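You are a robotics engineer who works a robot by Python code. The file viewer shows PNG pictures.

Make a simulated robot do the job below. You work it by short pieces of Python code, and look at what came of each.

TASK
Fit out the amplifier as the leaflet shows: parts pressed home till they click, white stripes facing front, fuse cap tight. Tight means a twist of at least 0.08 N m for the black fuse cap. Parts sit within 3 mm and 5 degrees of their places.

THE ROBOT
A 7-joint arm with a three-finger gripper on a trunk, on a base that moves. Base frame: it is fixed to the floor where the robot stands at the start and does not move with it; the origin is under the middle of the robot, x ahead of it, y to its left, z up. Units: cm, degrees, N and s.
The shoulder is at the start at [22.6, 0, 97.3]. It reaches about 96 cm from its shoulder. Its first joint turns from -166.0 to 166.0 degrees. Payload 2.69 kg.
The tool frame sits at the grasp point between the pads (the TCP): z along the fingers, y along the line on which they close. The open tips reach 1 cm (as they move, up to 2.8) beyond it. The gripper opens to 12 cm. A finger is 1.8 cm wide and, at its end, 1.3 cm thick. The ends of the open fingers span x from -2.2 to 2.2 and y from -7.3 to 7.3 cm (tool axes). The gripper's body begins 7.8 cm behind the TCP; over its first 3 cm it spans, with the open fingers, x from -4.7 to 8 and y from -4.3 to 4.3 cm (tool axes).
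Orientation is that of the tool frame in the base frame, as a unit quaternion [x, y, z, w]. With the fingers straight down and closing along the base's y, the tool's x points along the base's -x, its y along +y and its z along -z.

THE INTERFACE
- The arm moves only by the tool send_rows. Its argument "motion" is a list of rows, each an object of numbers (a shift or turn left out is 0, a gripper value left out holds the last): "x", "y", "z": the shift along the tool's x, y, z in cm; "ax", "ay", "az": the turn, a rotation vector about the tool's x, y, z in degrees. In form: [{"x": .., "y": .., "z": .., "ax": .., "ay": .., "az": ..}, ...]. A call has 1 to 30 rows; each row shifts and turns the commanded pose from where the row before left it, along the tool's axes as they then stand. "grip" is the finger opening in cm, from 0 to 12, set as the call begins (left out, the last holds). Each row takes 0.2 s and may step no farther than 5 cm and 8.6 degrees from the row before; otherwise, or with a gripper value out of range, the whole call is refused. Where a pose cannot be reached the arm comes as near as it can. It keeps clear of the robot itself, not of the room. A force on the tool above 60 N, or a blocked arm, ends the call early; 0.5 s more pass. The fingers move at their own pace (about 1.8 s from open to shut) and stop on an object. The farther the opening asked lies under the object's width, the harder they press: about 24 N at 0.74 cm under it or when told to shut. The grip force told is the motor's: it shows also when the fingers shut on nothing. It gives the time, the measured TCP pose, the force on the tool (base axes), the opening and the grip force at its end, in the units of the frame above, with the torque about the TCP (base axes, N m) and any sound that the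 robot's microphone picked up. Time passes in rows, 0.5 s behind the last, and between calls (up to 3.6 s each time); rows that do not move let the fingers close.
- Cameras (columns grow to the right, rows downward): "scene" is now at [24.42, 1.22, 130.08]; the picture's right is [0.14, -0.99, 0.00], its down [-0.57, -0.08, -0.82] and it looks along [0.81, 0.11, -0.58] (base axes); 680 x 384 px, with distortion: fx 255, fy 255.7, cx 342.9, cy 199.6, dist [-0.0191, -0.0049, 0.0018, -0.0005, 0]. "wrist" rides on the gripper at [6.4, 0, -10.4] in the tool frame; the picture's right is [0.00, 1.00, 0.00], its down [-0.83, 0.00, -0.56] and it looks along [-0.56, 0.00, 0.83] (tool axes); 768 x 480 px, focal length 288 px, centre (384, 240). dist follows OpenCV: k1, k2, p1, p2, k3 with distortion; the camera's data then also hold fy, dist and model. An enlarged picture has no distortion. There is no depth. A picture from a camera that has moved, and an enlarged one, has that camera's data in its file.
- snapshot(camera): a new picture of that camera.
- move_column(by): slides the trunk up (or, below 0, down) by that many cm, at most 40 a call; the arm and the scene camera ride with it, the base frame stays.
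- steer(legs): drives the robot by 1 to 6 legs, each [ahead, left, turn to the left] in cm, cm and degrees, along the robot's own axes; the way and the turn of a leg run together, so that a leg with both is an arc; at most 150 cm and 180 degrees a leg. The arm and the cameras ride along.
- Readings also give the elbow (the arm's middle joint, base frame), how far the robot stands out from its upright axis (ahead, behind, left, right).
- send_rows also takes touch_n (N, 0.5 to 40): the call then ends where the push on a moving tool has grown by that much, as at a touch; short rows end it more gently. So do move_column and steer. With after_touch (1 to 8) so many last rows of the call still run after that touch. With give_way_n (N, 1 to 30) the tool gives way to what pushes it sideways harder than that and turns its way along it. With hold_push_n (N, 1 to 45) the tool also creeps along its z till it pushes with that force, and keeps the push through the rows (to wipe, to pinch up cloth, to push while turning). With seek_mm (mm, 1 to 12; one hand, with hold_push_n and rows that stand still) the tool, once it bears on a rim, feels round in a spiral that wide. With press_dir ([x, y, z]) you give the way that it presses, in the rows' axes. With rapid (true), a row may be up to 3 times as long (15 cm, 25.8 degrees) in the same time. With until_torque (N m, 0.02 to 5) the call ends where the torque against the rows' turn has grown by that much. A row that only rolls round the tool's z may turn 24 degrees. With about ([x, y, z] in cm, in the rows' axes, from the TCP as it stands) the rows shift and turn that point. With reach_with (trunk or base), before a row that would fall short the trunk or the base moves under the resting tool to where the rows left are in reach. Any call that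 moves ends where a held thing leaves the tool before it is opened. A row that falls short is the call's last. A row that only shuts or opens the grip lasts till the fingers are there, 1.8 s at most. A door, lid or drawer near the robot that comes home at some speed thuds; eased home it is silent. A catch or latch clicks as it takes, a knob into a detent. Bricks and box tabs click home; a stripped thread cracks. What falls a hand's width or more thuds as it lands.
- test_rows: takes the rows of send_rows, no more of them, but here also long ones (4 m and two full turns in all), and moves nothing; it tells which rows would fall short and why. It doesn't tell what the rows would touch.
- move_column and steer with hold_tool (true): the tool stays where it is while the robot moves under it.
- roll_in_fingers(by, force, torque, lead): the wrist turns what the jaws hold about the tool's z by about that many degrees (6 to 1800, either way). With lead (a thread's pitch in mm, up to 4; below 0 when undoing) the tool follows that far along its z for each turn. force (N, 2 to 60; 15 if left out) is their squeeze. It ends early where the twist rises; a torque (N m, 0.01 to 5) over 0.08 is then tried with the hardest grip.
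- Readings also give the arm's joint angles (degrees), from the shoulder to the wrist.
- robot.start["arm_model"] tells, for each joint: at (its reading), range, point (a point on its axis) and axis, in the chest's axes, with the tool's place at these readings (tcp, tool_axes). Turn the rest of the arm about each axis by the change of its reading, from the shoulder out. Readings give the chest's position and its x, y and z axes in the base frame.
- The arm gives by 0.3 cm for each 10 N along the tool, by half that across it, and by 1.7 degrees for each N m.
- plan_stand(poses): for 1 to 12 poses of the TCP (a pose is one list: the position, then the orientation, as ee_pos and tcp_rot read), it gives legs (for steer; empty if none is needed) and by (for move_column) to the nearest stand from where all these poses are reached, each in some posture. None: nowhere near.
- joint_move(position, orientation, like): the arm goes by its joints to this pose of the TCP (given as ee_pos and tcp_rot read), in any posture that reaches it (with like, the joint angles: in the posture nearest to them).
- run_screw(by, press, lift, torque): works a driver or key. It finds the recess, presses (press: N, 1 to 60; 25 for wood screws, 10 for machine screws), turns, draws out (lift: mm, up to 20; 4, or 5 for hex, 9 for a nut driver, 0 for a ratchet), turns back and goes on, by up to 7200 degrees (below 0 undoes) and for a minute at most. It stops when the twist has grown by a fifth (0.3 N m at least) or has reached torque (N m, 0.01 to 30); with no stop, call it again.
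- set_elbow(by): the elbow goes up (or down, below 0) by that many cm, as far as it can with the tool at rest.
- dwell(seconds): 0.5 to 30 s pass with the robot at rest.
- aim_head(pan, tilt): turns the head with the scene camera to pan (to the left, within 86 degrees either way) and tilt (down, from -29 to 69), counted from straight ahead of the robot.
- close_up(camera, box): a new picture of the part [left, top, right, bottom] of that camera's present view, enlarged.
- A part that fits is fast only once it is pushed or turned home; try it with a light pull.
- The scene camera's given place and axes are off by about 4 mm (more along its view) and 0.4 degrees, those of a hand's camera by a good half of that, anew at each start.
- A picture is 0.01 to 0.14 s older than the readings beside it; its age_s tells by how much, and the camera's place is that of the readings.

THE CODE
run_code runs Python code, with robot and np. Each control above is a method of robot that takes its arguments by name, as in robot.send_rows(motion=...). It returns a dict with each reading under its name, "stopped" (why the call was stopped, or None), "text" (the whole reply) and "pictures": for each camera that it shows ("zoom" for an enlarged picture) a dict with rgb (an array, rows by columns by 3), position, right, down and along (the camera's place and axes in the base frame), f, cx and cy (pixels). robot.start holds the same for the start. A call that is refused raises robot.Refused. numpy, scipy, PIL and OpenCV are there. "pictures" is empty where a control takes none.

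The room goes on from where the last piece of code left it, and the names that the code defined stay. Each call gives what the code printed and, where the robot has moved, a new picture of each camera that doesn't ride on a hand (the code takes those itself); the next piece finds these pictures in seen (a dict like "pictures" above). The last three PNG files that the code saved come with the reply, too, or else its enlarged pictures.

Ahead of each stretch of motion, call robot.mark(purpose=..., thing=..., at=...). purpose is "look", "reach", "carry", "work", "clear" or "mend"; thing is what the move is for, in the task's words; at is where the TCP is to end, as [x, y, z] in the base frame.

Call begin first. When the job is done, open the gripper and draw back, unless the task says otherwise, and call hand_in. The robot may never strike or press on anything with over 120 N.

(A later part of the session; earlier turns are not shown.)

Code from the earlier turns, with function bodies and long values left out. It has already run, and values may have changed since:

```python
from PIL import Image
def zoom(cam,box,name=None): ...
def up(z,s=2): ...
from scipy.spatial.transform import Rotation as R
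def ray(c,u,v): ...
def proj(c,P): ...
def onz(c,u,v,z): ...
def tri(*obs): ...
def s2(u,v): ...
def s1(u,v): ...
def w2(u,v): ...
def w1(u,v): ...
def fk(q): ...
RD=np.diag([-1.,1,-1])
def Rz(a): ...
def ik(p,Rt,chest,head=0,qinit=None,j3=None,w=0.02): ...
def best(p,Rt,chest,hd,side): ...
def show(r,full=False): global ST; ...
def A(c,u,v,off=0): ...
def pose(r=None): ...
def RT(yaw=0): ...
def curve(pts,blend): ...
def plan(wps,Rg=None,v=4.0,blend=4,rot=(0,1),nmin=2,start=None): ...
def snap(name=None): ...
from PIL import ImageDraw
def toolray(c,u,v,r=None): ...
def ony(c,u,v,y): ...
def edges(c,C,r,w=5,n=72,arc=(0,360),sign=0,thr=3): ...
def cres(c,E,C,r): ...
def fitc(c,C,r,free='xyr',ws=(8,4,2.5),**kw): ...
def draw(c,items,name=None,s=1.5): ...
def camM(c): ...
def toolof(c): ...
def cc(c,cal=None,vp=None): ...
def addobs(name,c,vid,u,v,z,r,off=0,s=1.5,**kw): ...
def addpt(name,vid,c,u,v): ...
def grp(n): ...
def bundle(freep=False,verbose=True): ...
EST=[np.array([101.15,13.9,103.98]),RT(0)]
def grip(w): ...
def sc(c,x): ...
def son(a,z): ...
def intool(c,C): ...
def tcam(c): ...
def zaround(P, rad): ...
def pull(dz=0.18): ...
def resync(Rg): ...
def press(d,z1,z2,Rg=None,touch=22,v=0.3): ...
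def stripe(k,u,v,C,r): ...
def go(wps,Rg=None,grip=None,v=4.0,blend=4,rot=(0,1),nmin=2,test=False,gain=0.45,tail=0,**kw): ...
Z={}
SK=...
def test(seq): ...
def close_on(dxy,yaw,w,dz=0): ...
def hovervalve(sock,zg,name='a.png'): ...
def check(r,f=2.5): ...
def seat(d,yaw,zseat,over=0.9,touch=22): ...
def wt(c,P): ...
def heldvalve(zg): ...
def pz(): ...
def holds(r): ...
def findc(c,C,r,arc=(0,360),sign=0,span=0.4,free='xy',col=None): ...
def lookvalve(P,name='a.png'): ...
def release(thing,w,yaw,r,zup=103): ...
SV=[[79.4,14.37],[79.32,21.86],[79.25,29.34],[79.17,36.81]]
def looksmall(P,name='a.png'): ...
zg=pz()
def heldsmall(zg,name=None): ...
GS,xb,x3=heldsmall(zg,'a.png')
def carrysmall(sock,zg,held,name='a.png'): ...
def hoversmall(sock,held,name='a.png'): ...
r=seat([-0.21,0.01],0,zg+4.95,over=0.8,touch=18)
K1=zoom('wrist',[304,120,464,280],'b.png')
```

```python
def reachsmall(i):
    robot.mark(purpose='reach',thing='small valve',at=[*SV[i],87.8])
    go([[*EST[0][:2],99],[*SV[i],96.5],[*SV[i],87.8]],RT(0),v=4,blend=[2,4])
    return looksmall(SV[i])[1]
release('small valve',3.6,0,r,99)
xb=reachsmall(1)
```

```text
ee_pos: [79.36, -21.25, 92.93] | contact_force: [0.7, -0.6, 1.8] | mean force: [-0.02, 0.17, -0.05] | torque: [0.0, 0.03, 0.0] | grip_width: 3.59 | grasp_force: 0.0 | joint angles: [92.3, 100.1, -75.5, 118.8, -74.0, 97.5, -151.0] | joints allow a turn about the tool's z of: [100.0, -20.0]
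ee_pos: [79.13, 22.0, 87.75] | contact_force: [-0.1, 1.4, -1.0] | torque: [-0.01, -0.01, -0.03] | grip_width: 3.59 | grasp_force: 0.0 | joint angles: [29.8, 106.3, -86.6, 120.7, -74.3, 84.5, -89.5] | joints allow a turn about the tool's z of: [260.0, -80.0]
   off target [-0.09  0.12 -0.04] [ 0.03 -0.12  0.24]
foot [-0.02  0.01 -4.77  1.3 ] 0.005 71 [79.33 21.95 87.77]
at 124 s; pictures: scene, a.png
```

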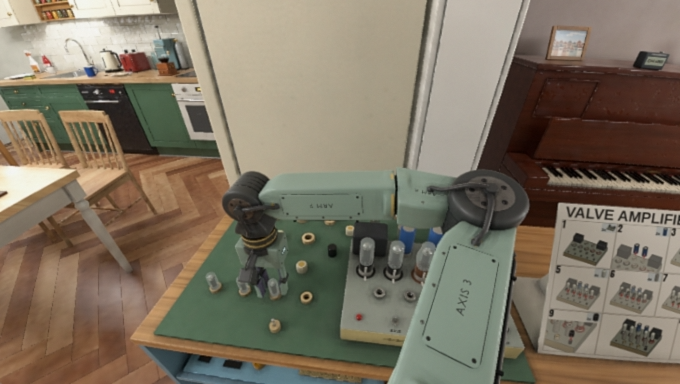

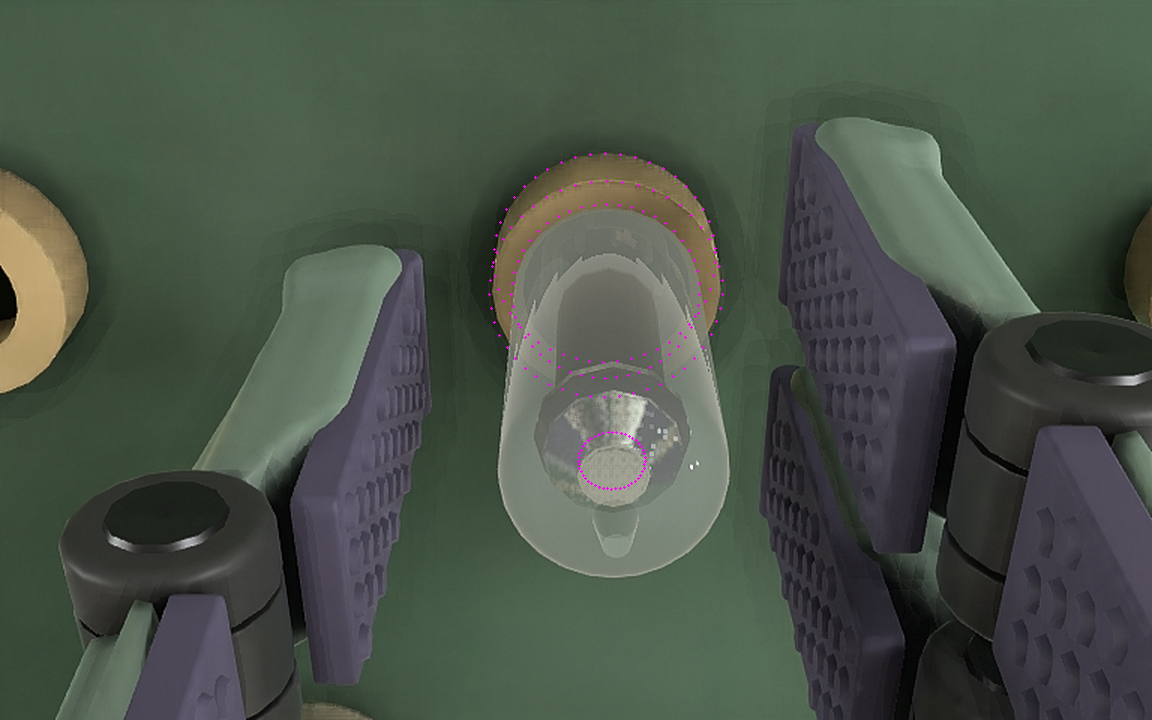

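```python
def takesmall(xb,sock):
    if np.hypot(xb[0]+.03,xb[1]+.03)>0.09: close_on(xb[:2]+[0.03,0.03],0,1.0)
    else: grip(1.0)
    assert 1.85<ST['grip_width']<2.2
    zg=pz(); GS,xb,x3=heldsmall(zg)
    robot.mark(purpose='carry',thing='small valve',at=[*SK[sock],zg+5.15])
    hx=np.array(SK[sock])-x3[:2]
    go([[*EST[0][:2],97.5],[*hx,97.5],[*hx,zg+5.15+1.25]],RT(0),v=4,blend=[4,2.2])
    return zg,x3,hoversmall(sock,x3)
zg,x3,d=takesmall(xb,'s3')
```

```text
ee_pos: [79.14, 21.99, 87.75] | contact_force: [-0.6, 0.5, 0.4] | mean force: [0.04, 0.03, -0.05] | torque: [-0.04, 0.01, 0.02] | grip_width: 2.01 | grasp_force: 22.5 | joint angles: [29.8, 106.3, -86.6, 120.7, -74.3, 84.5, -89.5] | joints allow a turn about the tool's z of: [260.0, -80.0]
getter [-0.03 -0.04  0.04  0.32] 0.003 holder [-0.02  0.03 -4.76  1.3 ] 0.005 glass [-0.03 -0.05 -3.81  1.02] 0.003
ee_pos: [79.31, -14.93, 94.28] | contact_force: [0.6, 0.3, 0.1] | torque: [-0.01, -0.02, 0.0] | grip_width: 2.01 | grasp_force: 22.3 | joint angles: [86.4, 100.2, -72.0, 123.1, -71.5, 98.9, -140.3] | joints allow a turn about the tool's z of: [80.0, -30.0]
   off target [-0.08 -0.06  0.14] [ 0.02 -0.14  0.25]
hole [ 79.35 -14.79  88.87   0.72] 0.001 rim [ 79.34 -14.79  88.87   1.14] 0.003 | tool [ 79.39 -14.83  94.32] | move [-0.02  0.09]
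at 129 s; pictures: scene, a.png
```

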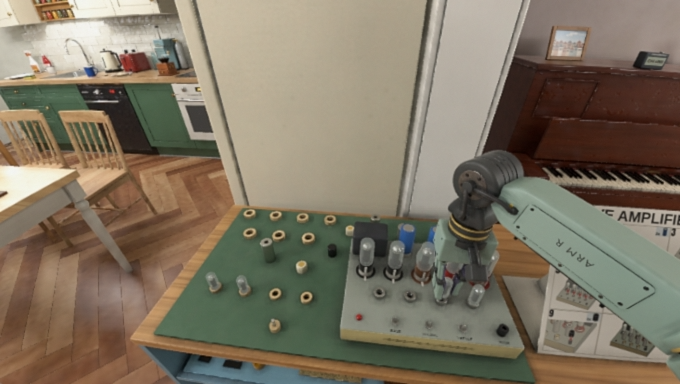

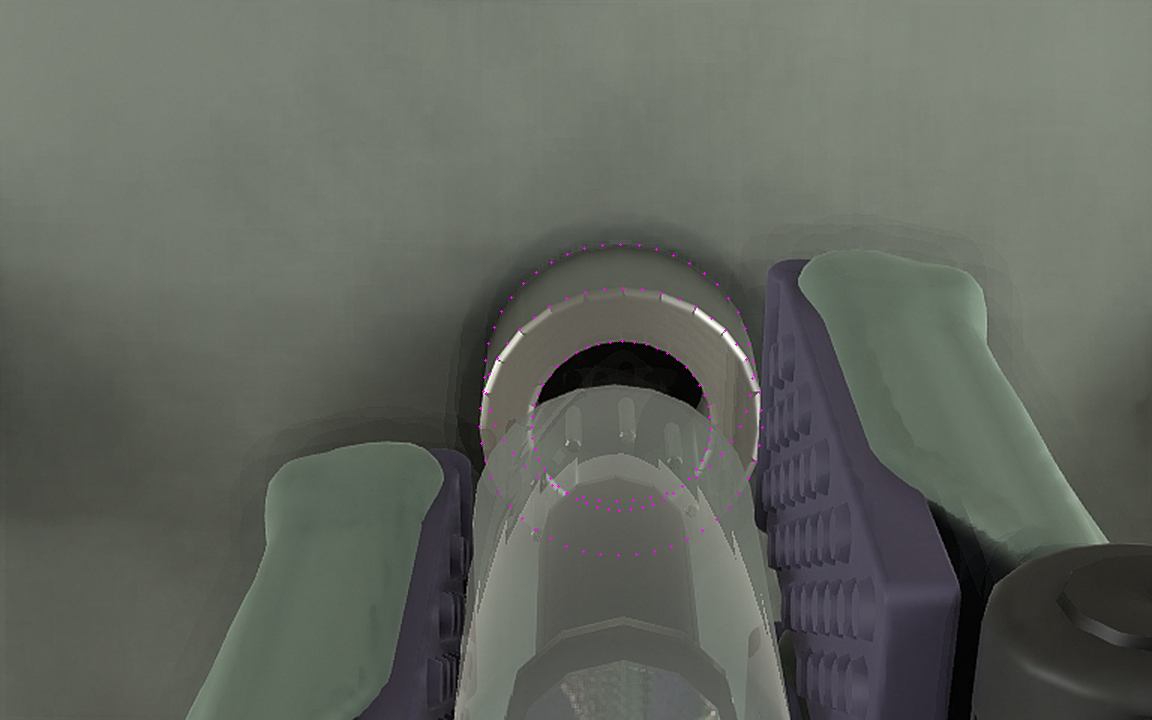

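```python
robot.mark(purpose='work',thing='small valve',at=[*SK['s3'],zg+5.15])
r=seat(d,0,zg+5.15,over=0.9,touch=18)
release('small valve',3.6,0,r,99)
xb=reachsmall(2)
```

```text
ee_pos: [79.38, -14.75, 92.97] | contact_force: [-1.9, -0.5, 2.6] | torque: [0.02, 0.02, -0.01] | grip_width: 2.01 | grasp_force: 21.7 | joint angles: [86.4, 99.4, -73.4, 124.0, -72.8, 98.2, -139.5] | joints allow a turn about the tool's z of: [100.0, -30.0] | heard: snap | stopped in row 10: the force on the tool changed by as much as was asked; the commanded pose now lies on the row's line, as far along as the tool got
STOPPED
   off target [0.   0.02 1.  ] [ 0.02 -0.02 -0.25]
ee_pos: [79.38, -14.75, 92.98] | contact_force: [-0.5, 0.3, -2.6] | mean force: [-0.01, -0.13, -2.39] | torque: [-0.01, -0.01, 0.01] | grip_width: 2.01 | grasp_force: 22.2 | joint angles: [86.5, 99.4, -73.3, 124.1, -72.8, 98.1, -139.5] | joints allow a turn about the tool's z of: [90.0, -30.0]
ee_pos: [79.29, -14.77, 93.15] | contact_force: [-0.9, 0.7, 0.1] | mean force: [0.0, -0.08, -1.09] | torque: [0.0, 0.0, 0.02] | grip_width: 3.62 | grasp_force: 0.0 | joint angles: [86.5, 99.5, -73.2, 124.0, -72.7, 98.2, -139.5] | joints allow a turn about the tool's z of: [90.0, -30.0]
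ee_pos: [79.23, 29.33, 87.7] | contact_force: [0.3, 0.2, 0.3] | torque: [0.0, 0.04, 0.0] | grip_width: 3.62 | grasp_force: 0.1 | joint angles: [17.0, 104.2, -88.1, 111.9, -75.9, 86.4, -85.4] | joints allow a turn about the tool's z of: [260.0, -90.0]
   off target [ 0.08 -0.06 -0.08] [0.06 0.18 0.17]
foot [-0.11  0.02 -4.74  1.3 ] 0.005 72 [79.42 29.24 87.73]
at 137 s; pictures: scene, a.png
```

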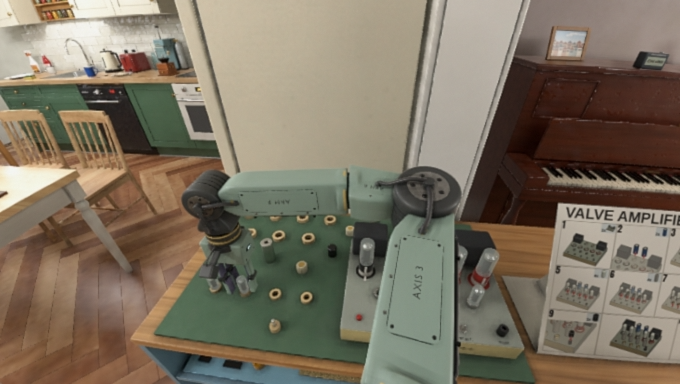

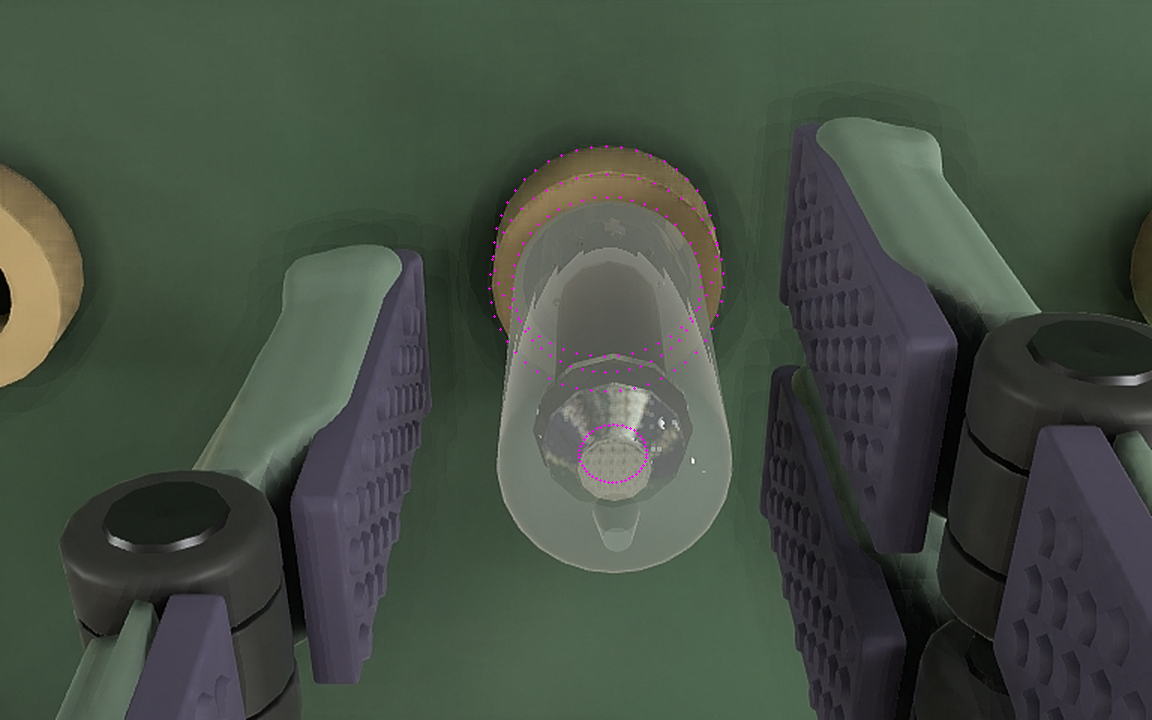

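```python
zg,x3,d=takesmall(xb,'s2')
```

```text
ee_pos: [79.23, 29.33, 87.72] | contact_force: [0.3, -0.1, 0.4] | mean force: [0.13, -0.13, 0.16] | torque: [-0.01, -0.02, -0.02] | grip_width: 2.01 | grasp_force: 20.9 | joint angles: [17.0, 104.2, -88.0, 111.9, -75.9, 86.4, -85.4] | joints allow a turn about the tool's z of: [260.0, -90.0]
   off target [ 0.12 -0.08 -0.02] [0.13 0.12 0.16]
getter [-0.12 -0.03  0.06  0.32] 0.003 holder [-0.08  0.06 -4.74  1.3 ] 0.004 glass [-0.13 -0.03 -3.79  1.02] 0.004
ee_pos: [79.24, -8.2, 94.24] | contact_force: [0.2, -0.3, 0.0] | torque: [-0.01, 0.04, 0.0] | grip_width: 2.01 | grasp_force: 20.4 | joint angles: [79.9, 103.8, -72.2, 127.1, -68.5, 95.5, -129.3] | joints allow a turn about the tool's z of: [60.0, -40.0]
   off target [-0.26  0.2   0.13] [-0.36 -0.02 -0.29]
hole [79.23 -8.4  88.87  0.72] 0.002 rim [79.23 -8.4  88.87  1.14] 0.003 | tool [79.17 -8.28 94.3 ] | move [ 0.2  -0.09]
at 142 s; pictures: scene, a.png
```

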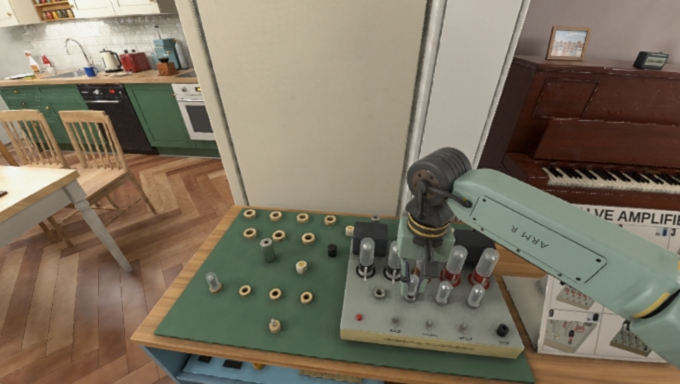

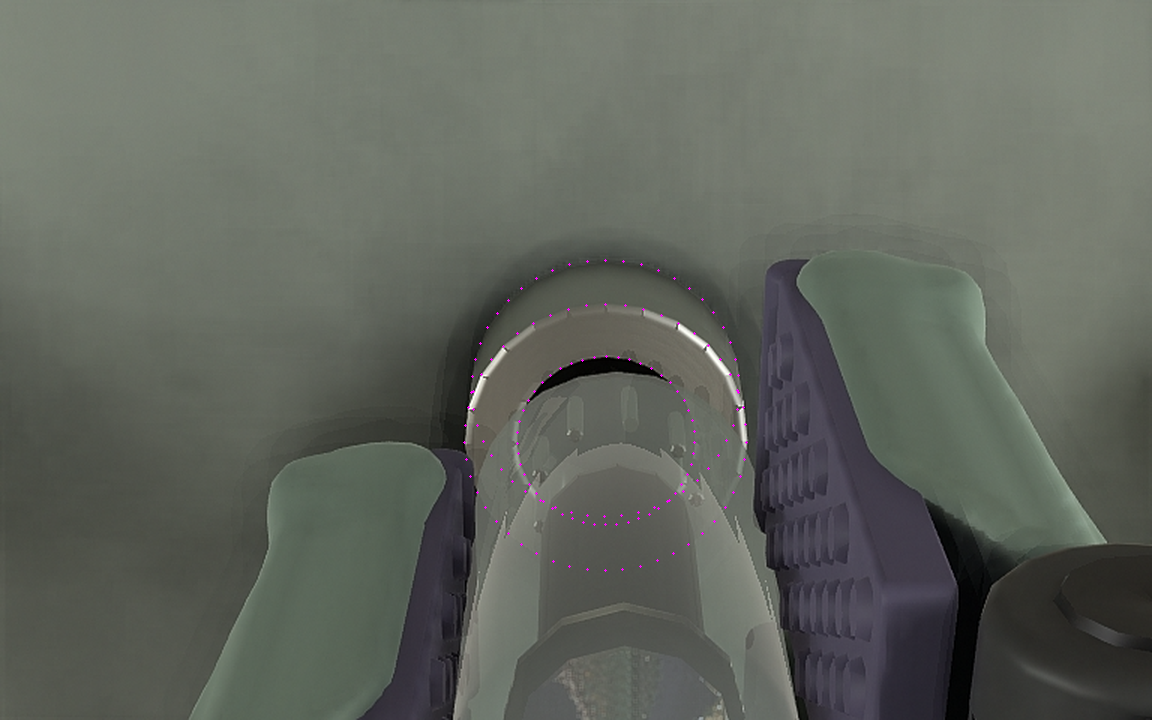

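```python
robot.mark(purpose='work',thing='small valve',at=[*SK['s2'],zg+5.15])
r=seat(d,0,zg+5.15,over=0.9,touch=18)
release('small valve',3.6,0,r,99)
xb=reachsmall(3)
```

```text
ee_pos: [79.41, -8.31, 92.94] | contact_force: [-3.4, -1.0, 3.2] | torque: [0.04, 0.11, 0.01] | grip_width: 2.01 | grasp_force: 21.1 | joint angles: [79.8, 102.5, -74.0, 127.5, -70.3, 94.7, -129.8] | joints allow a turn about the tool's z of: [70.0, -40.0] | heard: snap | stopped in row 11: the force on the tool changed by as much as was asked; the commanded pose now lies on the row's line, as far along as the tool got
STOPPED
   off target [-0.06  0.1   0.9 ] [ 0.03 -0.02  0.18]
ee_pos: [79.42, -8.31, 92.94] | contact_force: [-2.5, 0.1, -4.4] | mean force: [-2.67, 0.08, -4.75] | torque: [0.05, 0.09, 0.0] | grip_width: 2.01 | grasp_force: 20.5 | joint angles: [79.7, 102.5, -74.0, 127.4, -70.2, 94.8, -129.8] | joints allow a turn about the tool's z of: [70.0, -40.0]
ee_pos: [79.42, -8.32, 92.95] | contact_force: [0.1, -0.5, 0.1] | mean force: [-0.33, 0.03, -0.16] | torque: [-0.02, 0.0, 0.01] | grip_width: 3.6 | grasp_force: 0.0 | joint angles: [79.7, 102.5, -74.0, 127.4, -70.2, 94.8, -129.8] | joints allow a turn about the tool's z of: [70.0, -40.0]
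ee_pos: [79.31, 36.79, 87.87] | contact_force: [0.1, 0.5, -0.1] | torque: [0.0, 0.01, 0.04] | grip_width: 3.6 | grasp_force: 0.0 | joint angles: [4.8, 105.0, -90.8, 101.0, -75.4, 86.4, -84.4] | joints allow a turn about the tool's z of: [260.0, -90.0]
   off target [ 0.22 -0.08  0.1 ] [ 0.07 -0.06  0.13]
foot [-0.27  0.15 -4.92  1.3 ] 0.005 72 [79.47 36.67 87.92]
at 150 s; pictures: scene, a.png
```

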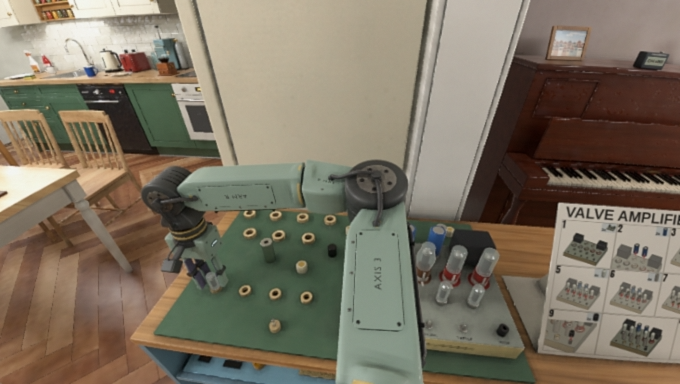

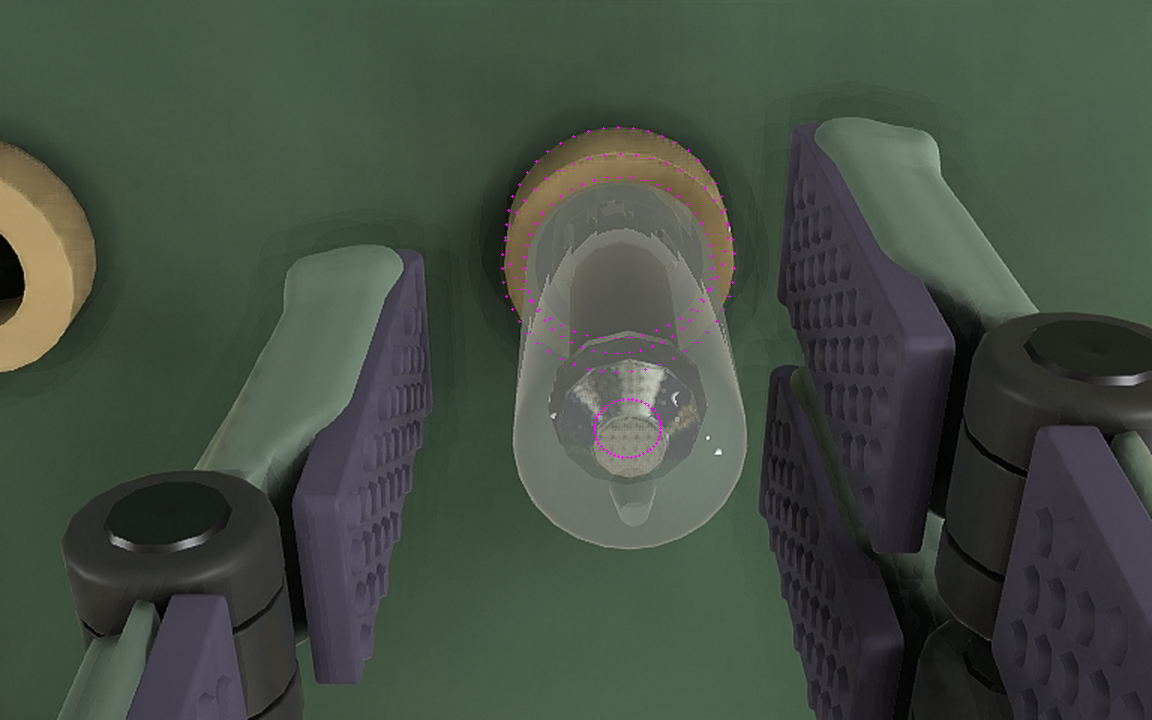

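```python
zg,x3,d=takesmall(xb,'s1')
```

```text
ee_pos: [79.09, 36.97, 87.91] | contact_force: [-0.3, 0.3, -0.6] | mean force: [-0.29, -0.1, 0.5] | torque: [0.0, 0.0, 0.01] | grip_width: 2.06 | grasp_force: 21.7 | joint angles: [4.5, 105.2, -90.9, 101.3, -75.6, 86.2, -83.4] | joints allow a turn about the tool's z of: [260.0, -90.0]
   off target [ 0.15 -0.04 -0.02] [ 0.01 -0.41 -0.34]
getter [-0.1  -0.03 -0.02  0.32] 0.004 holder [-0.09 -0.06 -4.82  1.3 ] 0.004 glass [-0.11 -0.04 -3.87  1.02] 0.004
ee_pos: [79.37, -1.86, 94.25] | contact_force: [-0.5, 0.3, -0.2] | torque: [-0.02, 0.01, 0.02] | grip_width: 2.06 | grasp_force: 21.5 | joint angles: [70.5, 104.2, -71.8, 128.2, -67.7, 95.0, -119.1] | joints allow a turn about the tool's z of: [80.0, -60.0]
   off target [ 0.03  0.2  -0.  ] [-0.07 -0.    0.13]
hole [79.17 -1.91 88.87  0.72] 0.002 rim [79.16 -1.91 88.87  1.14] 0.004 | tool [79.43 -1.8  94.19] | move [-0.15 -0.07]
at 155 s; pictures: scene, a.png
```

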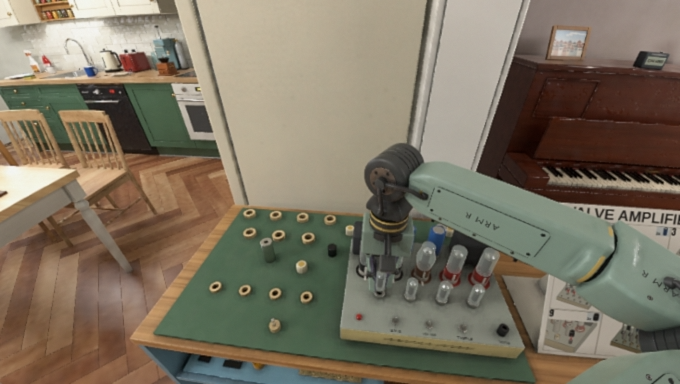

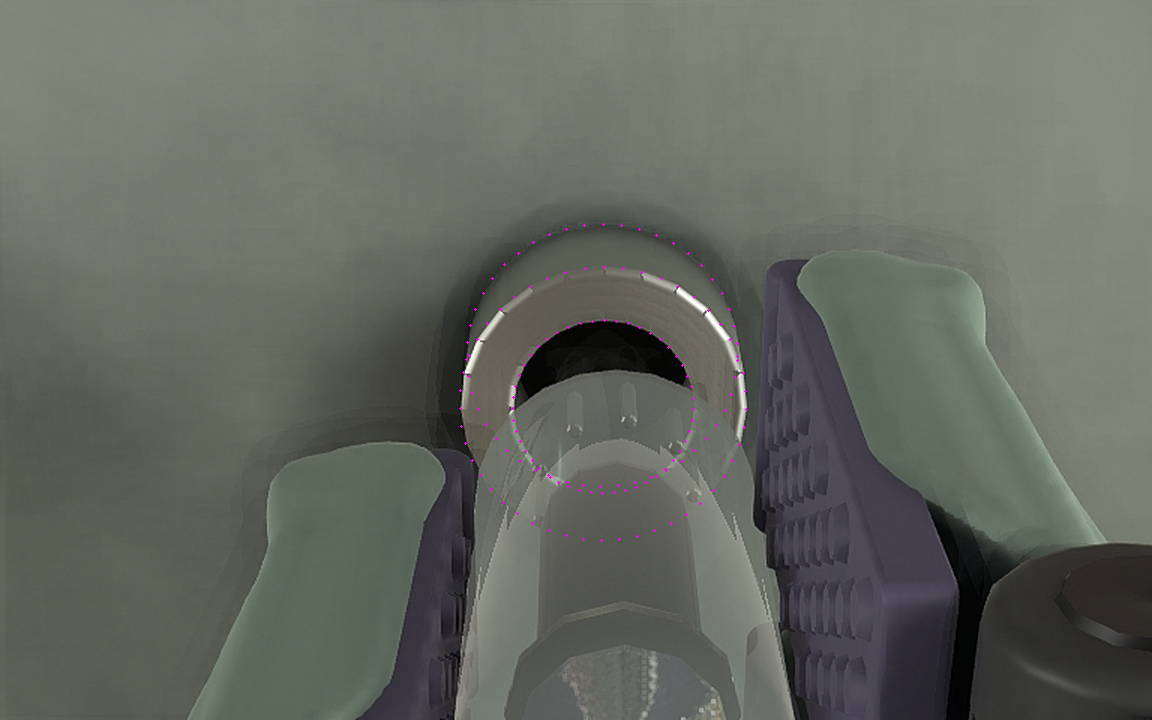

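```python
robot.mark(purpose='work',thing='small valve',at=[*SK['s1'],zg+5.15])
r=seat(d+[-0.02,0],0,zg+5.15,over=0.9,touch=18)
release('small valve',3.6,0,r,99)
c=snap('w.png')
SH=dict(F=[89.91,27.09],A=[103.6,-0.5],B=[100.32,-8.24],C=[101.62,-18.69])
robot.mark(purpose='reach',thing='shield',at=[*SH['F'],88.9])
go([[*EST[0][:2],99],[80,8,99],[*SH['F'],97],[*SH['F'],88.9]],RT(0),grip=4.4,v=4,blend=[2,6,4])
def lookshield(P,name='a.png',yaw=0):
    G1=zoom('wrist',[304,130,464,290]); T=tcam(G1); p=cc(G1)['tool'][0]
    xt,E,m=findc(T,wt(G1,[*P,89.48]),1.45,free='xyz',span=.4); 
    xb,E,m2=findc(T,[*xt[:2],xt[2]-6.48],1.45,arc=(120,240),span=.15); print('top',xt,round(m,3),'foot',xb,round(m2,3),p)
    draw(T,[xt,xb],name); return xt
xt=lookshield(SH['F'])
```

```text
ee_pos: [79.22, -2.01, 93.15] | contact_force: [0.2, 0.6, 3.8] | torque: [0.02, -0.09, 0.02] | grip_width: 2.06 | grasp_force: 21.7 | joint angles: [70.9, 103.2, -73.0, 129.4, -69.1, 94.3, -118.7] | joints allow a turn about the tool's z of: [80.0, -60.0] | heard: snap | stopped in row 11: the force on the tool changed by as much as was asked; the commanded pose now lies on the row's line, as far along as the tool got
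STOPPED
   off target [0.04 0.   1.04] [-0.02 -0.13  0.11]
ee_pos: [79.23, -2.01, 93.15] | contact_force: [0.1, -0.4, -6.3] | mean force: [0.17, 0.76, -5.45] | torque: [0.0, 0.01, -0.01] | grip_width: 2.06 | grasp_force: 21.7 | joint angles: [70.8, 103.2, -73.0, 129.4, -69.0, 94.4, -118.7] | joints allow a turn about the tool's z of: [80.0, -60.0]
ee_pos: [79.24, -2.0, 93.16] | contact_force: [0.8, 0.5, 0.4] | mean force: [0.14, 0.18, -0.22] | torque: [0.04, 0.01, 0.02] | grip_width: 3.62 | grasp_force: 0.1 | joint angles: [70.8, 103.2, -73.0, 129.4, -69.1, 94.3, -118.7] | joints allow a turn about the tool's z of: [80.0, -60.0]
ee_pos: [90.0, 27.11, 88.98] | contact_force: [-0.2, -0.3, -0.6] | torque: [-0.01, 0.02, 0.03] | grip_width: 4.4 | grasp_force: 0.0 | joint angles: [17.8, 104.8, -90.3, 95.5, -75.3, 88.3, -102.6] | joints allow a turn about the tool's z of: [280.0, -70.0]
   off target [ 0.1  -0.08  0.07] [-0.11 -0.02  0.04]
top [-0.1   0.52  0.62  1.45] 0.01 foot [-0.22  0.45 -5.86  1.45] nan [90.03 26.91 88.96]
at 163 s; pictures: scene, w.png, a.png
```

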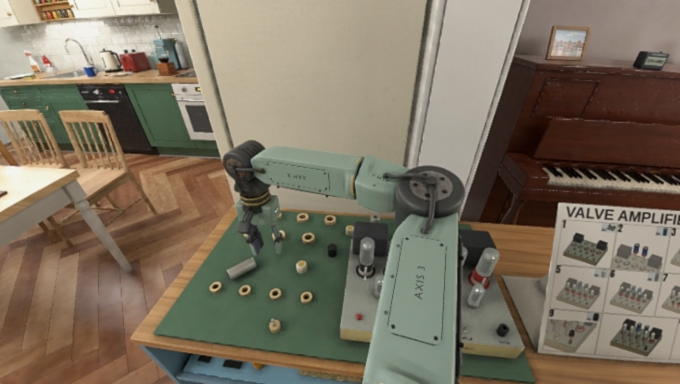

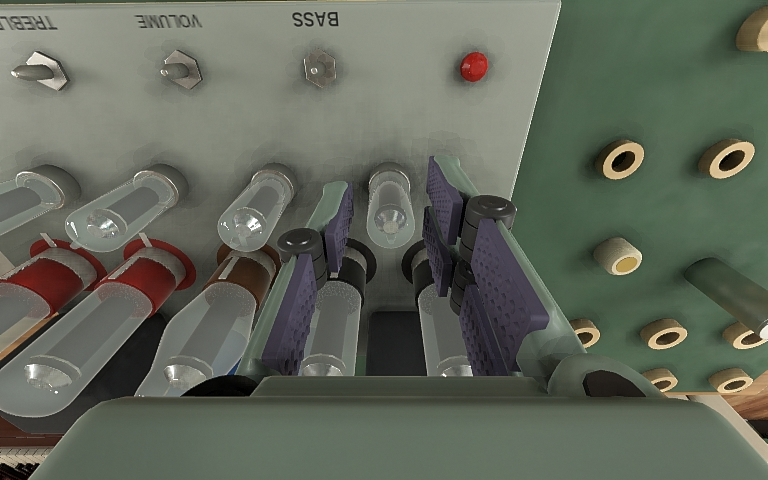

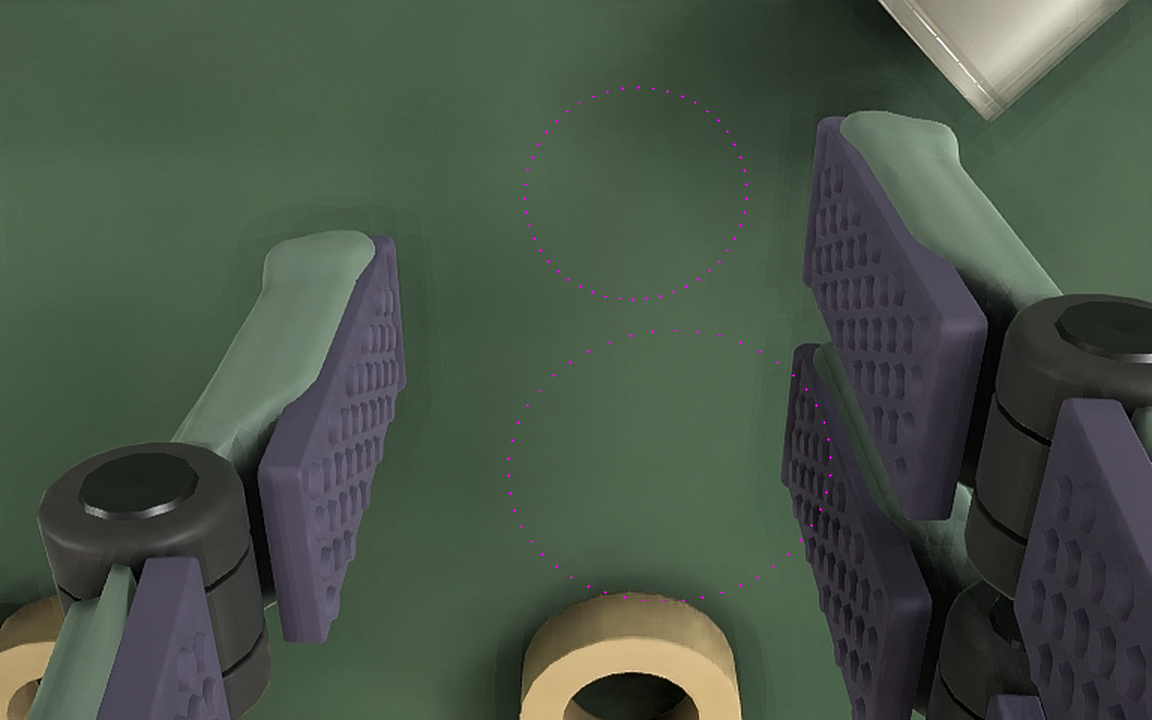

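```python
c=snap('w.png')
L1=zaround([85,32,84.5],4.5); 
L2=zoom('scene',[200,235,300,305])
Image.fromarray(L1['rgb']).save('a.png'); Image.fromarray(L2['rgb']).save('b.png')
```

```text
at 163 s; pictures: w.png, a.png, b.png
```

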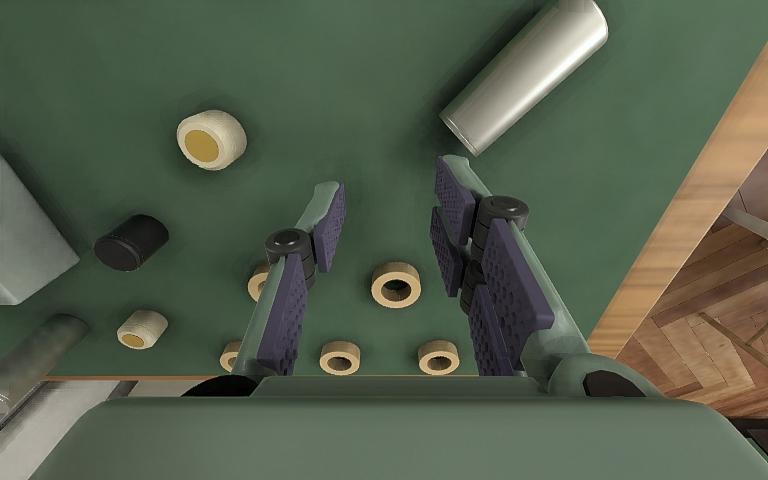

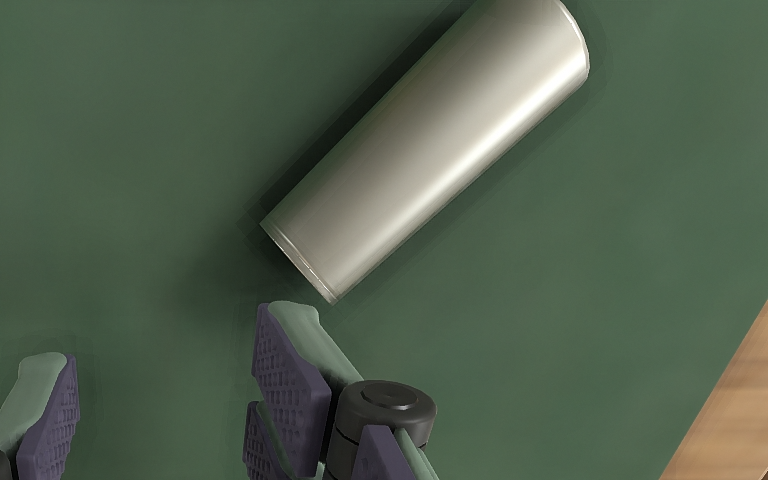

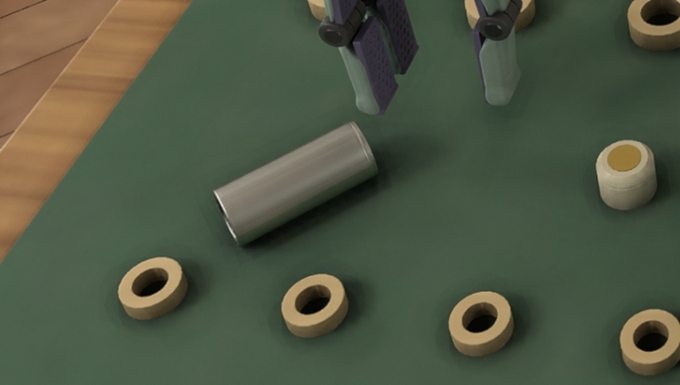

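```python
L3=zoom('scene',[220,252,264,286]); L4=zoom('wrist',[420,80,548,165]); L5=zoom('wrist',[500,0,640,88])
Image.fromarray(np.vstack([up(L3,1.5)])).save('a.png'); Image.fromarray(np.vstack([L4['rgb'],L5['rgb']])).save('b.png')
k=cc(L1)
for uv in [(260,224),(333,304),(588,75)]: print(onz(k,*uv,84.45))
```

```text
[86.32 29.22 84.45]
[88.32 31.39 84.45]
[83.28 36.04 84.45]
at 163 s; pictures: a.png, b.png
```

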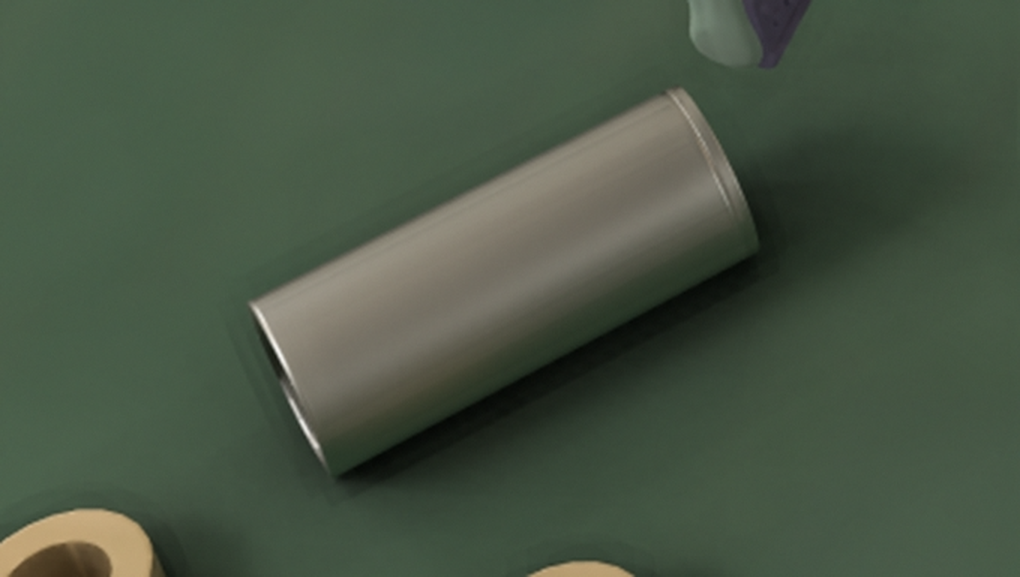

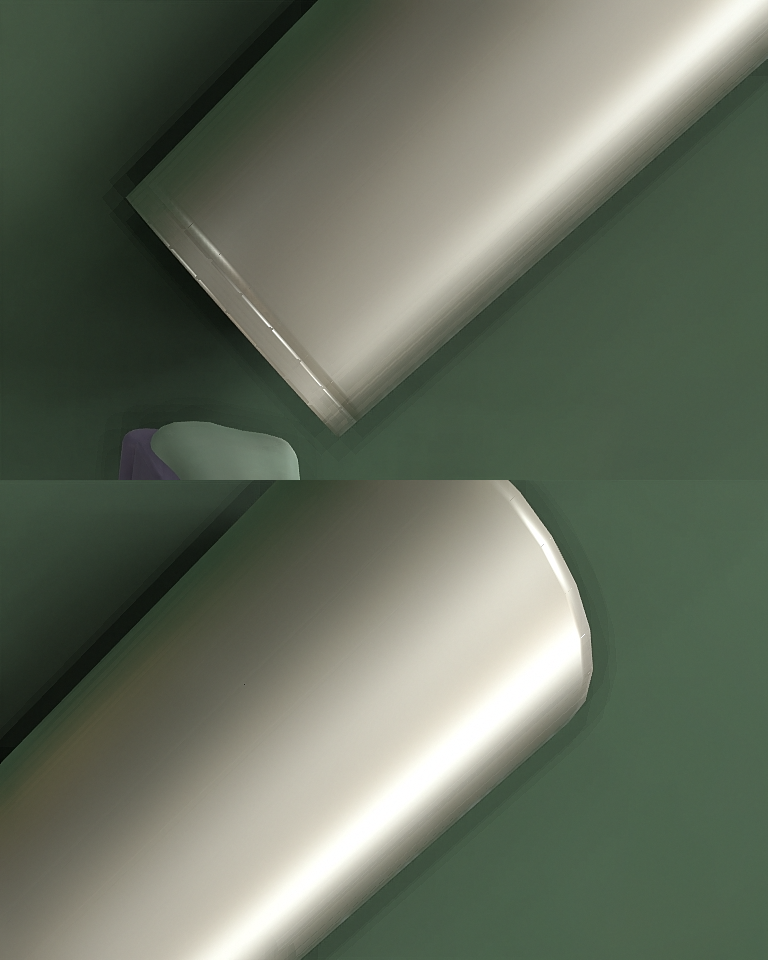

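```python
G1=zoom('wrist',[304,130,464,290]); T=tcam(G1)
for n,(u,v,s) in dict(th1=(394,242,-1),th2=(405,385,-1),f1a=(819,122,1),f1b=(805,282,1),f2a=(797,349,1),f2b=(783,480,1)).items():
    o,d=ray(T,u/1.5,v/1.5); y=s*2.2-0.04; print(n,o+d*(y-o[1])/d[1])
def RP(psi,th): return Rz(psi)@R.from_euler('y',th,degrees=True).as_matrix()@RD
a=np.array([np.cos(np.radians(137.3)),np.sin(np.radians(137.3)),0]); top=np.array([87.32,30.3,84.46])
Rg=RP(-42.7,25); print(Rg.T@a)
cpt=np.array([-0.3,0,2.0]); Pg=top+2.4*a-Rg@cpt; print('grasp',Pg,'low tip',Pg+Rg@[-2.2,0,2.6])
topT=Rg.T@(top-Pg)
for sock,ps in [('s4',0),('s4',15),('s3',20),('s3',35)]:
    Ri=RP(ps,-65); Pi=np.array([*SK[sock],94.3])-Ri@topT
    print(sock,ps,Pi)
    test([([90,27.1,93],0),(Pg-7*Rg[:,2],Rg),(Pg,Rg),(Pg+[0,0,14],RP(-35,15)),([78,0,103],RP(-10,-15)),(Pi+[0,0,9],Ri),(Pi-[0,0,1],Ri)])
```

```text
th1 [-1.05 -2.24 -2.45]
th2 [ 0.62 -2.24 -2.35]
f1a [-2.26  2.16 -2.66]
f1b [-0.55  2.16 -2.52]
f2a [ 0.29  2.16 -2.58]
f2b [ 2.07  2.16 -2.61]
[ 0.91 -0.    0.42]
grasp [85.98 31.54 86.4 ] low tip [86.64 30.93 83.11]
s4 0 [ 77.53 -21.27  92.47]
would fall short: row 6, 7 (row 6: joint 4 at its end (1 is at the shoulder); short by 11.8 cm and 28.0 degrees; the last pose is in reach with the trunk moved by -15.0 cm; with reach_with the robot looks for a place from which the rows are in reach)
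s4 15 [ 77.6  -21.77  92.47]
would fall short: row 6, 7 (row 6: joint 7 at its end (1 is at the shoulder); short by 2.0 cm and 5.0 degrees; another posture of the arm reaches the last pose; with reach_with the robot looks for a place from which the rows are in reach)
s3 20 [ 77.58 -15.53  92.47]
would fall short: row 6, 7 (row 6: joint 4 at its end (1 is at the shoulder); short by 8.5 cm and 32.0 degrees; the last pose is in reach with the trunk moved by -10.0 cm; with reach_with the robot looks for a place from which the rows are in reach)
s3 35 [ 77.81 -15.98  92.47]
would fall short: row 6, 7 (row 6: joint 7 at its end (1 is at the shoulder); short by 2.7 cm and 11.0 degrees; another posture of the arm reaches the last pose; with reach_with the robot looks for a place from which the rows are in reach)
at 163 s; pictures: scene, 332_zoom.png
```

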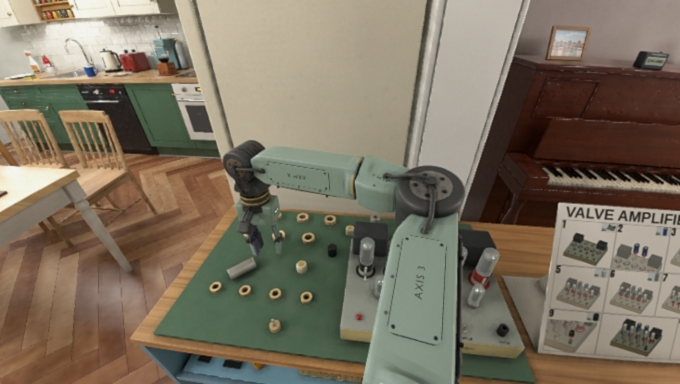

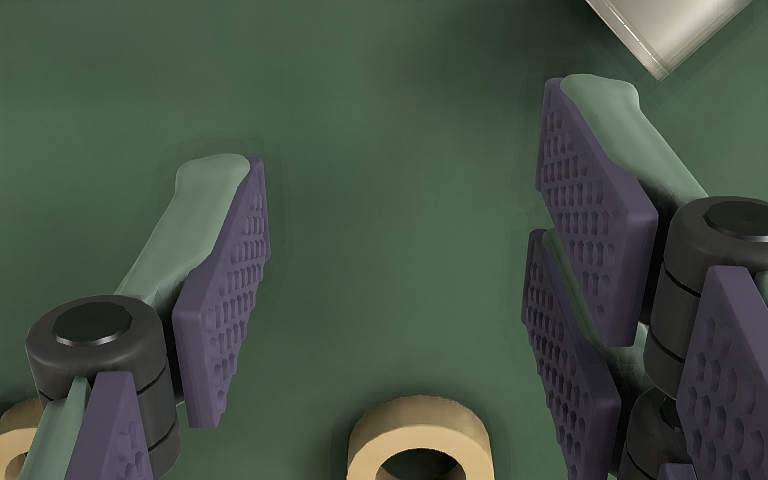

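```python
def follow(seq,n=8):
    chest=np.array(ST['chest position']); q=np.array(ST['joint angles']); st=tuple(EST); out=[]
    for p,Rg_ in seq:
        rv=R.from_matrix(st[1].T@Rg_).as_rotvec()
        for t in np.linspace(0,1,n+1)[1:]:
            q,e,pts=ik(st[0]+(np.array(p)-st[0])*t,st[1]@R.from_rotvec(rv*t).as_matrix(),chest,0,qinit=q)
        print('   ',np.round(p,1),q.round(0),round(e,2),'elbow',pts[3].round(0)); st=(np.array(p,float),Rg_)
for Q,ps in [((89,29),-20),((89,29),0),((89,29),20),((89,29),40)]:
    Ri=RP(ps,-65); Pi=np.array([*Q,89.5])-Ri@topT
    print(Q,ps,Pi)
    seq=[([90,27.1,93],RT(0)),(Pg-7*Rg[:,2],Rg),(Pg,Rg),(Pg+[0,0,6],RP(-40,18)),(Pi+[0,0,4],Ri),(Pi,Ri),(Pi-4*Ri[:,2]+[0,0,3],Ri),([*Q,97],RT(0)),([*Q,89],RT(0))]
    test(seq); follow(seq)
```

```text
(89, 29) -20 [87.18 29.66 87.67]
every row is in reach
    [90.  27.1 93. ] [  18.  108.  -87.   93.  -72.   91. -104.] 0.0 elbow [ 78.  -7. 115.]
    [88.2 29.5 92.7] [ 21. 101. -86.  88. -55.  85. -70.] 0.0 elbow [ 79.  -9. 111.]
    [86.  31.5 86.4] [ 19.  97. -91.  93. -60.  78. -67.] 0.0 elbow [ 79.  -9. 108.]
    [86.  31.5 92.4] [ 17. 105. -88.  91. -59.  84. -66.] 0.0 elbow [ 79.  -7. 113.]
    [87.2 29.7 91.7] [  -9.  124. -118.  118. -112.  102.  -38.] 0.0 elbow [ 74.   8. 122.]
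    [87.2 29.7 87.7] [ -12.  119. -122.  117. -115.  103.  -35.] 0.0 elbow [ 76.   9. 120.]
    [83.8 30.9 92.4] [ -12.  124. -116.  119. -109.  106.  -36.] 0.0 elbow [ 74.  10. 122.]
    [89 29 97] [  15.  109.  -84.   90.  -70.   95. -102.] 0.0 elbow [ 78.  -5. 116.]
    [89 29 89] [  15.  104.  -90.   95.  -76.   89. -100.] 0.0 elbow [ 79.  -6. 112.]
(89, 29) 0 [87.06 29.   87.67]
every row is in reach
    [90.  27.1 93. ] [  18.  108.  -87.   93.  -72.   91. -104.] 0.0 elbow [ 78.  -7. 115.]
    [88.2 29.5 92.7] [ 21. 101. -86.  88. -55.  85. -70.] 0.0 elbow [ 79.  -9. 111.]
    [86.  31.5 86.4] [ 19.  97. -91.  93. -60.  78. -67.] 0.0 elbow [ 79.  -9. 108.]
    [86.  31.5 92.4] [ 17. 105. -88.  91. -59.  84. -66.] 0.0 elbow [ 79.  -7. 113.]
    [87.1 29.  91.7] [   4.  124. -112.  132. -130.   93.  -46.] 0.0 elbow [ 75.   1. 123.]
    [87.1 29.  87.7] [   1.  119. -118.  131. -134.   95.  -43.] 0.0 elbow [ 77.   3. 120.]
    [83.4 29.  92.4] [   2.  124. -109.  135. -126.   98.  -44.] 0.0 elbow [ 75.   2. 123.]
    [89 29 97] [  15.  109.  -84.   90.  -71.   96. -102.] 0.0 elbow [ 78.  -5. 116.]
    [89 29 89] [  15.  104.  -90.   95.  -76.   89. -100.] 0.0 elbow [ 79.  -6. 112.]
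(89, 29) 20 [87.18 28.34 87.67]
every row is in reach
    [90.  27.1 93. ] [  18.  108.  -87.   93.  -72.   91. -104.] 0.0 elbow [ 78.  -7. 115.]
    [88.2 29.5 92.7] [ 21. 101. -86.  88. -55.  85. -70.] 0.0 elbow [ 79.  -9. 111.]
    [86.  31.5 86.4] [ 19.  97. -91.  93. -60.  78. -67.] 0.0 elbow [ 79.  -9. 108.]
    [86.  31.5 92.4] [ 17. 105. -88.  91. -59.  84. -66.] 0.0 elbow [ 79.  -7. 113.]
    [87.2 28.3 91.7] [  22.  121. -107.  141. -149.   78.  -58.] 0.0 elbow [ 75.  -8. 121.]
    [87.2 28.3 87.7] [  18.  116. -114.  140. -156.   80.  -56.] 0.0 elbow [ 77.  -7. 118.]
    [83.8 27.1 92.4] [  22.  122. -104.  146. -147.   82.  -56.] 0.0 elbow [ 74.  -9. 122.]
    [89 29 97] [  15.  113.  -87.   90.  -67.   93. -104.] 0.0 elbow [ 77.  -5. 118.]
    [89 29 89] [  15.  107.  -93.   95.  -73.   86. -101.] 0.0 elbow [ 79.  -6. 114.]
(89, 29) 40 [87.51 27.75 87.67]
would fall short: row 7 (row 7: joint 4 at its end (1 is at the shoulder); short by 1.1 cm and 0.0 degrees; another posture of the arm reaches the last pose; with reach_with the robot looks for a place from which the rows are in reach)
    [90.  27.1 93. ] [  18.  108.  -87.   93.  -72.   91. -104.] 0.0 elbow [ 78.  -7. 115.]
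    [88.2 29.5 92.7] [ 21. 101. -86.  88. -55.  85. -70.] 0.0 elbow [ 79.  -9. 111.]
    [86.  31.5 86.4] [ 19.  97. -91.  93. -60.  78. -67.] 0.0 elbow [ 79.  -9. 108.]
    [86.  31.5 92.4] [ 17. 105. -88.  91. -59.  84. -66.] 0.0 elbow [ 79.  -7. 113.]
    [87.5 27.8 91.7] [  41.  106. -100.  142. -159.   55.  -85.] 0.0 elbow [ 73. -20. 113.]
    [87.5 27.8 87.7] [  43.   88. -101.  141. -164.   60.  -99.] 0.0 elbow [ 73. -22. 101.]
    [84.7 25.4 92.4] [  44.  119. -103.  147. -164.   51.  -69.] 0.54 elbow [ 70. -19. 121.]
    [89 29 97] [  15.  118.  -93.   90.  -62.   87. -106.] 0.0 elbow [ 76.  -5. 120.]
    [89 29 89] [  15.  113.  -98.   95.  -67.   80. -103.] 0.0 elbow [ 78.  -5. 117.]
at 163 s; pictures: scene
```

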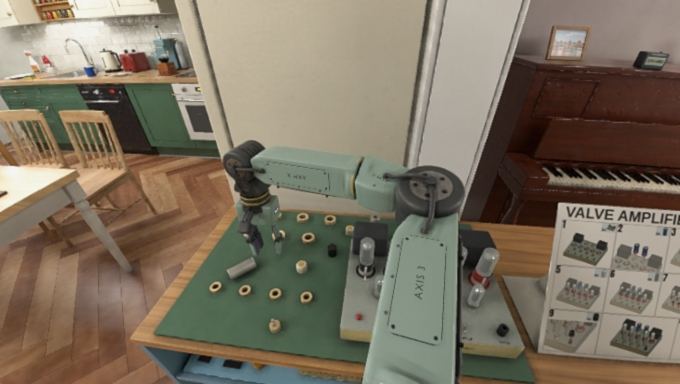

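```python
def plan(wps,Rg=None,v=4.0,blend=4,rot=(0,1),nmin=2,start=None):
    p0,R0=start or pose()
    if Rg is None: Rg=R0
    pts,s=curve([p0]+list(wps),blend); L=s[-1]
    rv=R.from_matrix(R0.T@Rg).as_rotvec(); ang=np.degrees(np.linalg.norm(rv))
    ss=np.linspace(0,L,400); vv=np.minimum(v,np.minimum(0.6+0.45*ss,0.45+0.28*(L-ss)))
    if ang>1: 
        inrot=(ss>=rot[0]*L)&(ss<=rot[1]*L); vv=np.where(inrot,np.minimum(vv,7.0*L*(rot[1]-rot[0])/ang),vv)
    t=np.r_[0,np.cumsum(np.diff(ss)/((vv[1:]+vv[:-1])/2))]
    n=max(nmin,int(np.ceil(t[-1]))); u=np.interp(np.linspace(0,t[-1],n+1),t,ss)/L
    ur=np.clip((u-rot[0])/(rot[1]-rot[0]),0,1)
    Ps=[np.array([np.interp(x*L,s,pts[:,j]) for j in range(3)]) for x in u]
    Rs=[R0@R.from_rotvec(rv*x).as_matrix() for x in ur]
    rows=[]
    for i in range(n):
        d=Rs[i].T@(Ps[i+1]-Ps[i]); a_=np.degrees(R.from_matrix(Rs[i].T@Rs[i+1]).as_rotvec())
        rows.append(dict(zip(('x','y','z','ax','ay','az'),[round(float(x),4) for x in (*d,*a_)])))
    return rows
cpt=np.array([-0.3,0,2.0]); Pg=top+1.95*a-Rg@cpt; print(Pg,Pg+Rg@[-2.2,0,2.55])
robot.mark(purpose='mend',thing='fallen shield',at=[float(x) for x in Pg])
go([[90,27.1,93.5],Pg+[0,0,6]],Rg,grip=5.0,v=3,blend=[2.5],rot=(0.15,1))
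c=snap('w.png'); M1=zaround(top+3.2*a,4.5); k=cc(M1)
def cyl(k,top,a,L=6.5,r=1.46,name=None,s=1.5):
    im=Image.fromarray(up(k,s)); d=ImageDraw.Draw(im)
    e1=np.cross(a,[0.3,0.5,0.8]); e1/=np.linalg.norm(e1); e2=np.cross(a,e1); th=np.linspace(0,2*np.pi,49)[:,None]
    for t in (0,L/2,L):
        for q in (proj(k,top+t*a+r*(np.cos(th)*e1+np.sin(th)*e2))+.5)*s-.5: d.ellipse([q[0]-1,q[1]-1,q[0]+1,q[1]+1],fill=(255,0,255))
    if name: im.save(name)
cyl(k,top,a,name='a.png')
```

```text
[86.31 31.23 86.4 ] [86.98 30.61 83.16]
ee_pos: [86.39, 31.2, 92.47] | contact_force: [-0.1, -0.1, 0.3] | torque: [0.0, 0.01, 0.03] | grip_width: 5.01 | grasp_force: 0.2 | joint angles: [19.6, 101.3, -86.5, 90.2, -55.6, 82.8, -66.4] | joints allow a turn about the tool's z of: [250.0, -110.0]
   off target [ 0.1  -0.01  0.04] [ 0.44  0.06 -0.46]
at 165 s; pictures: scene, w.png, a.png
```

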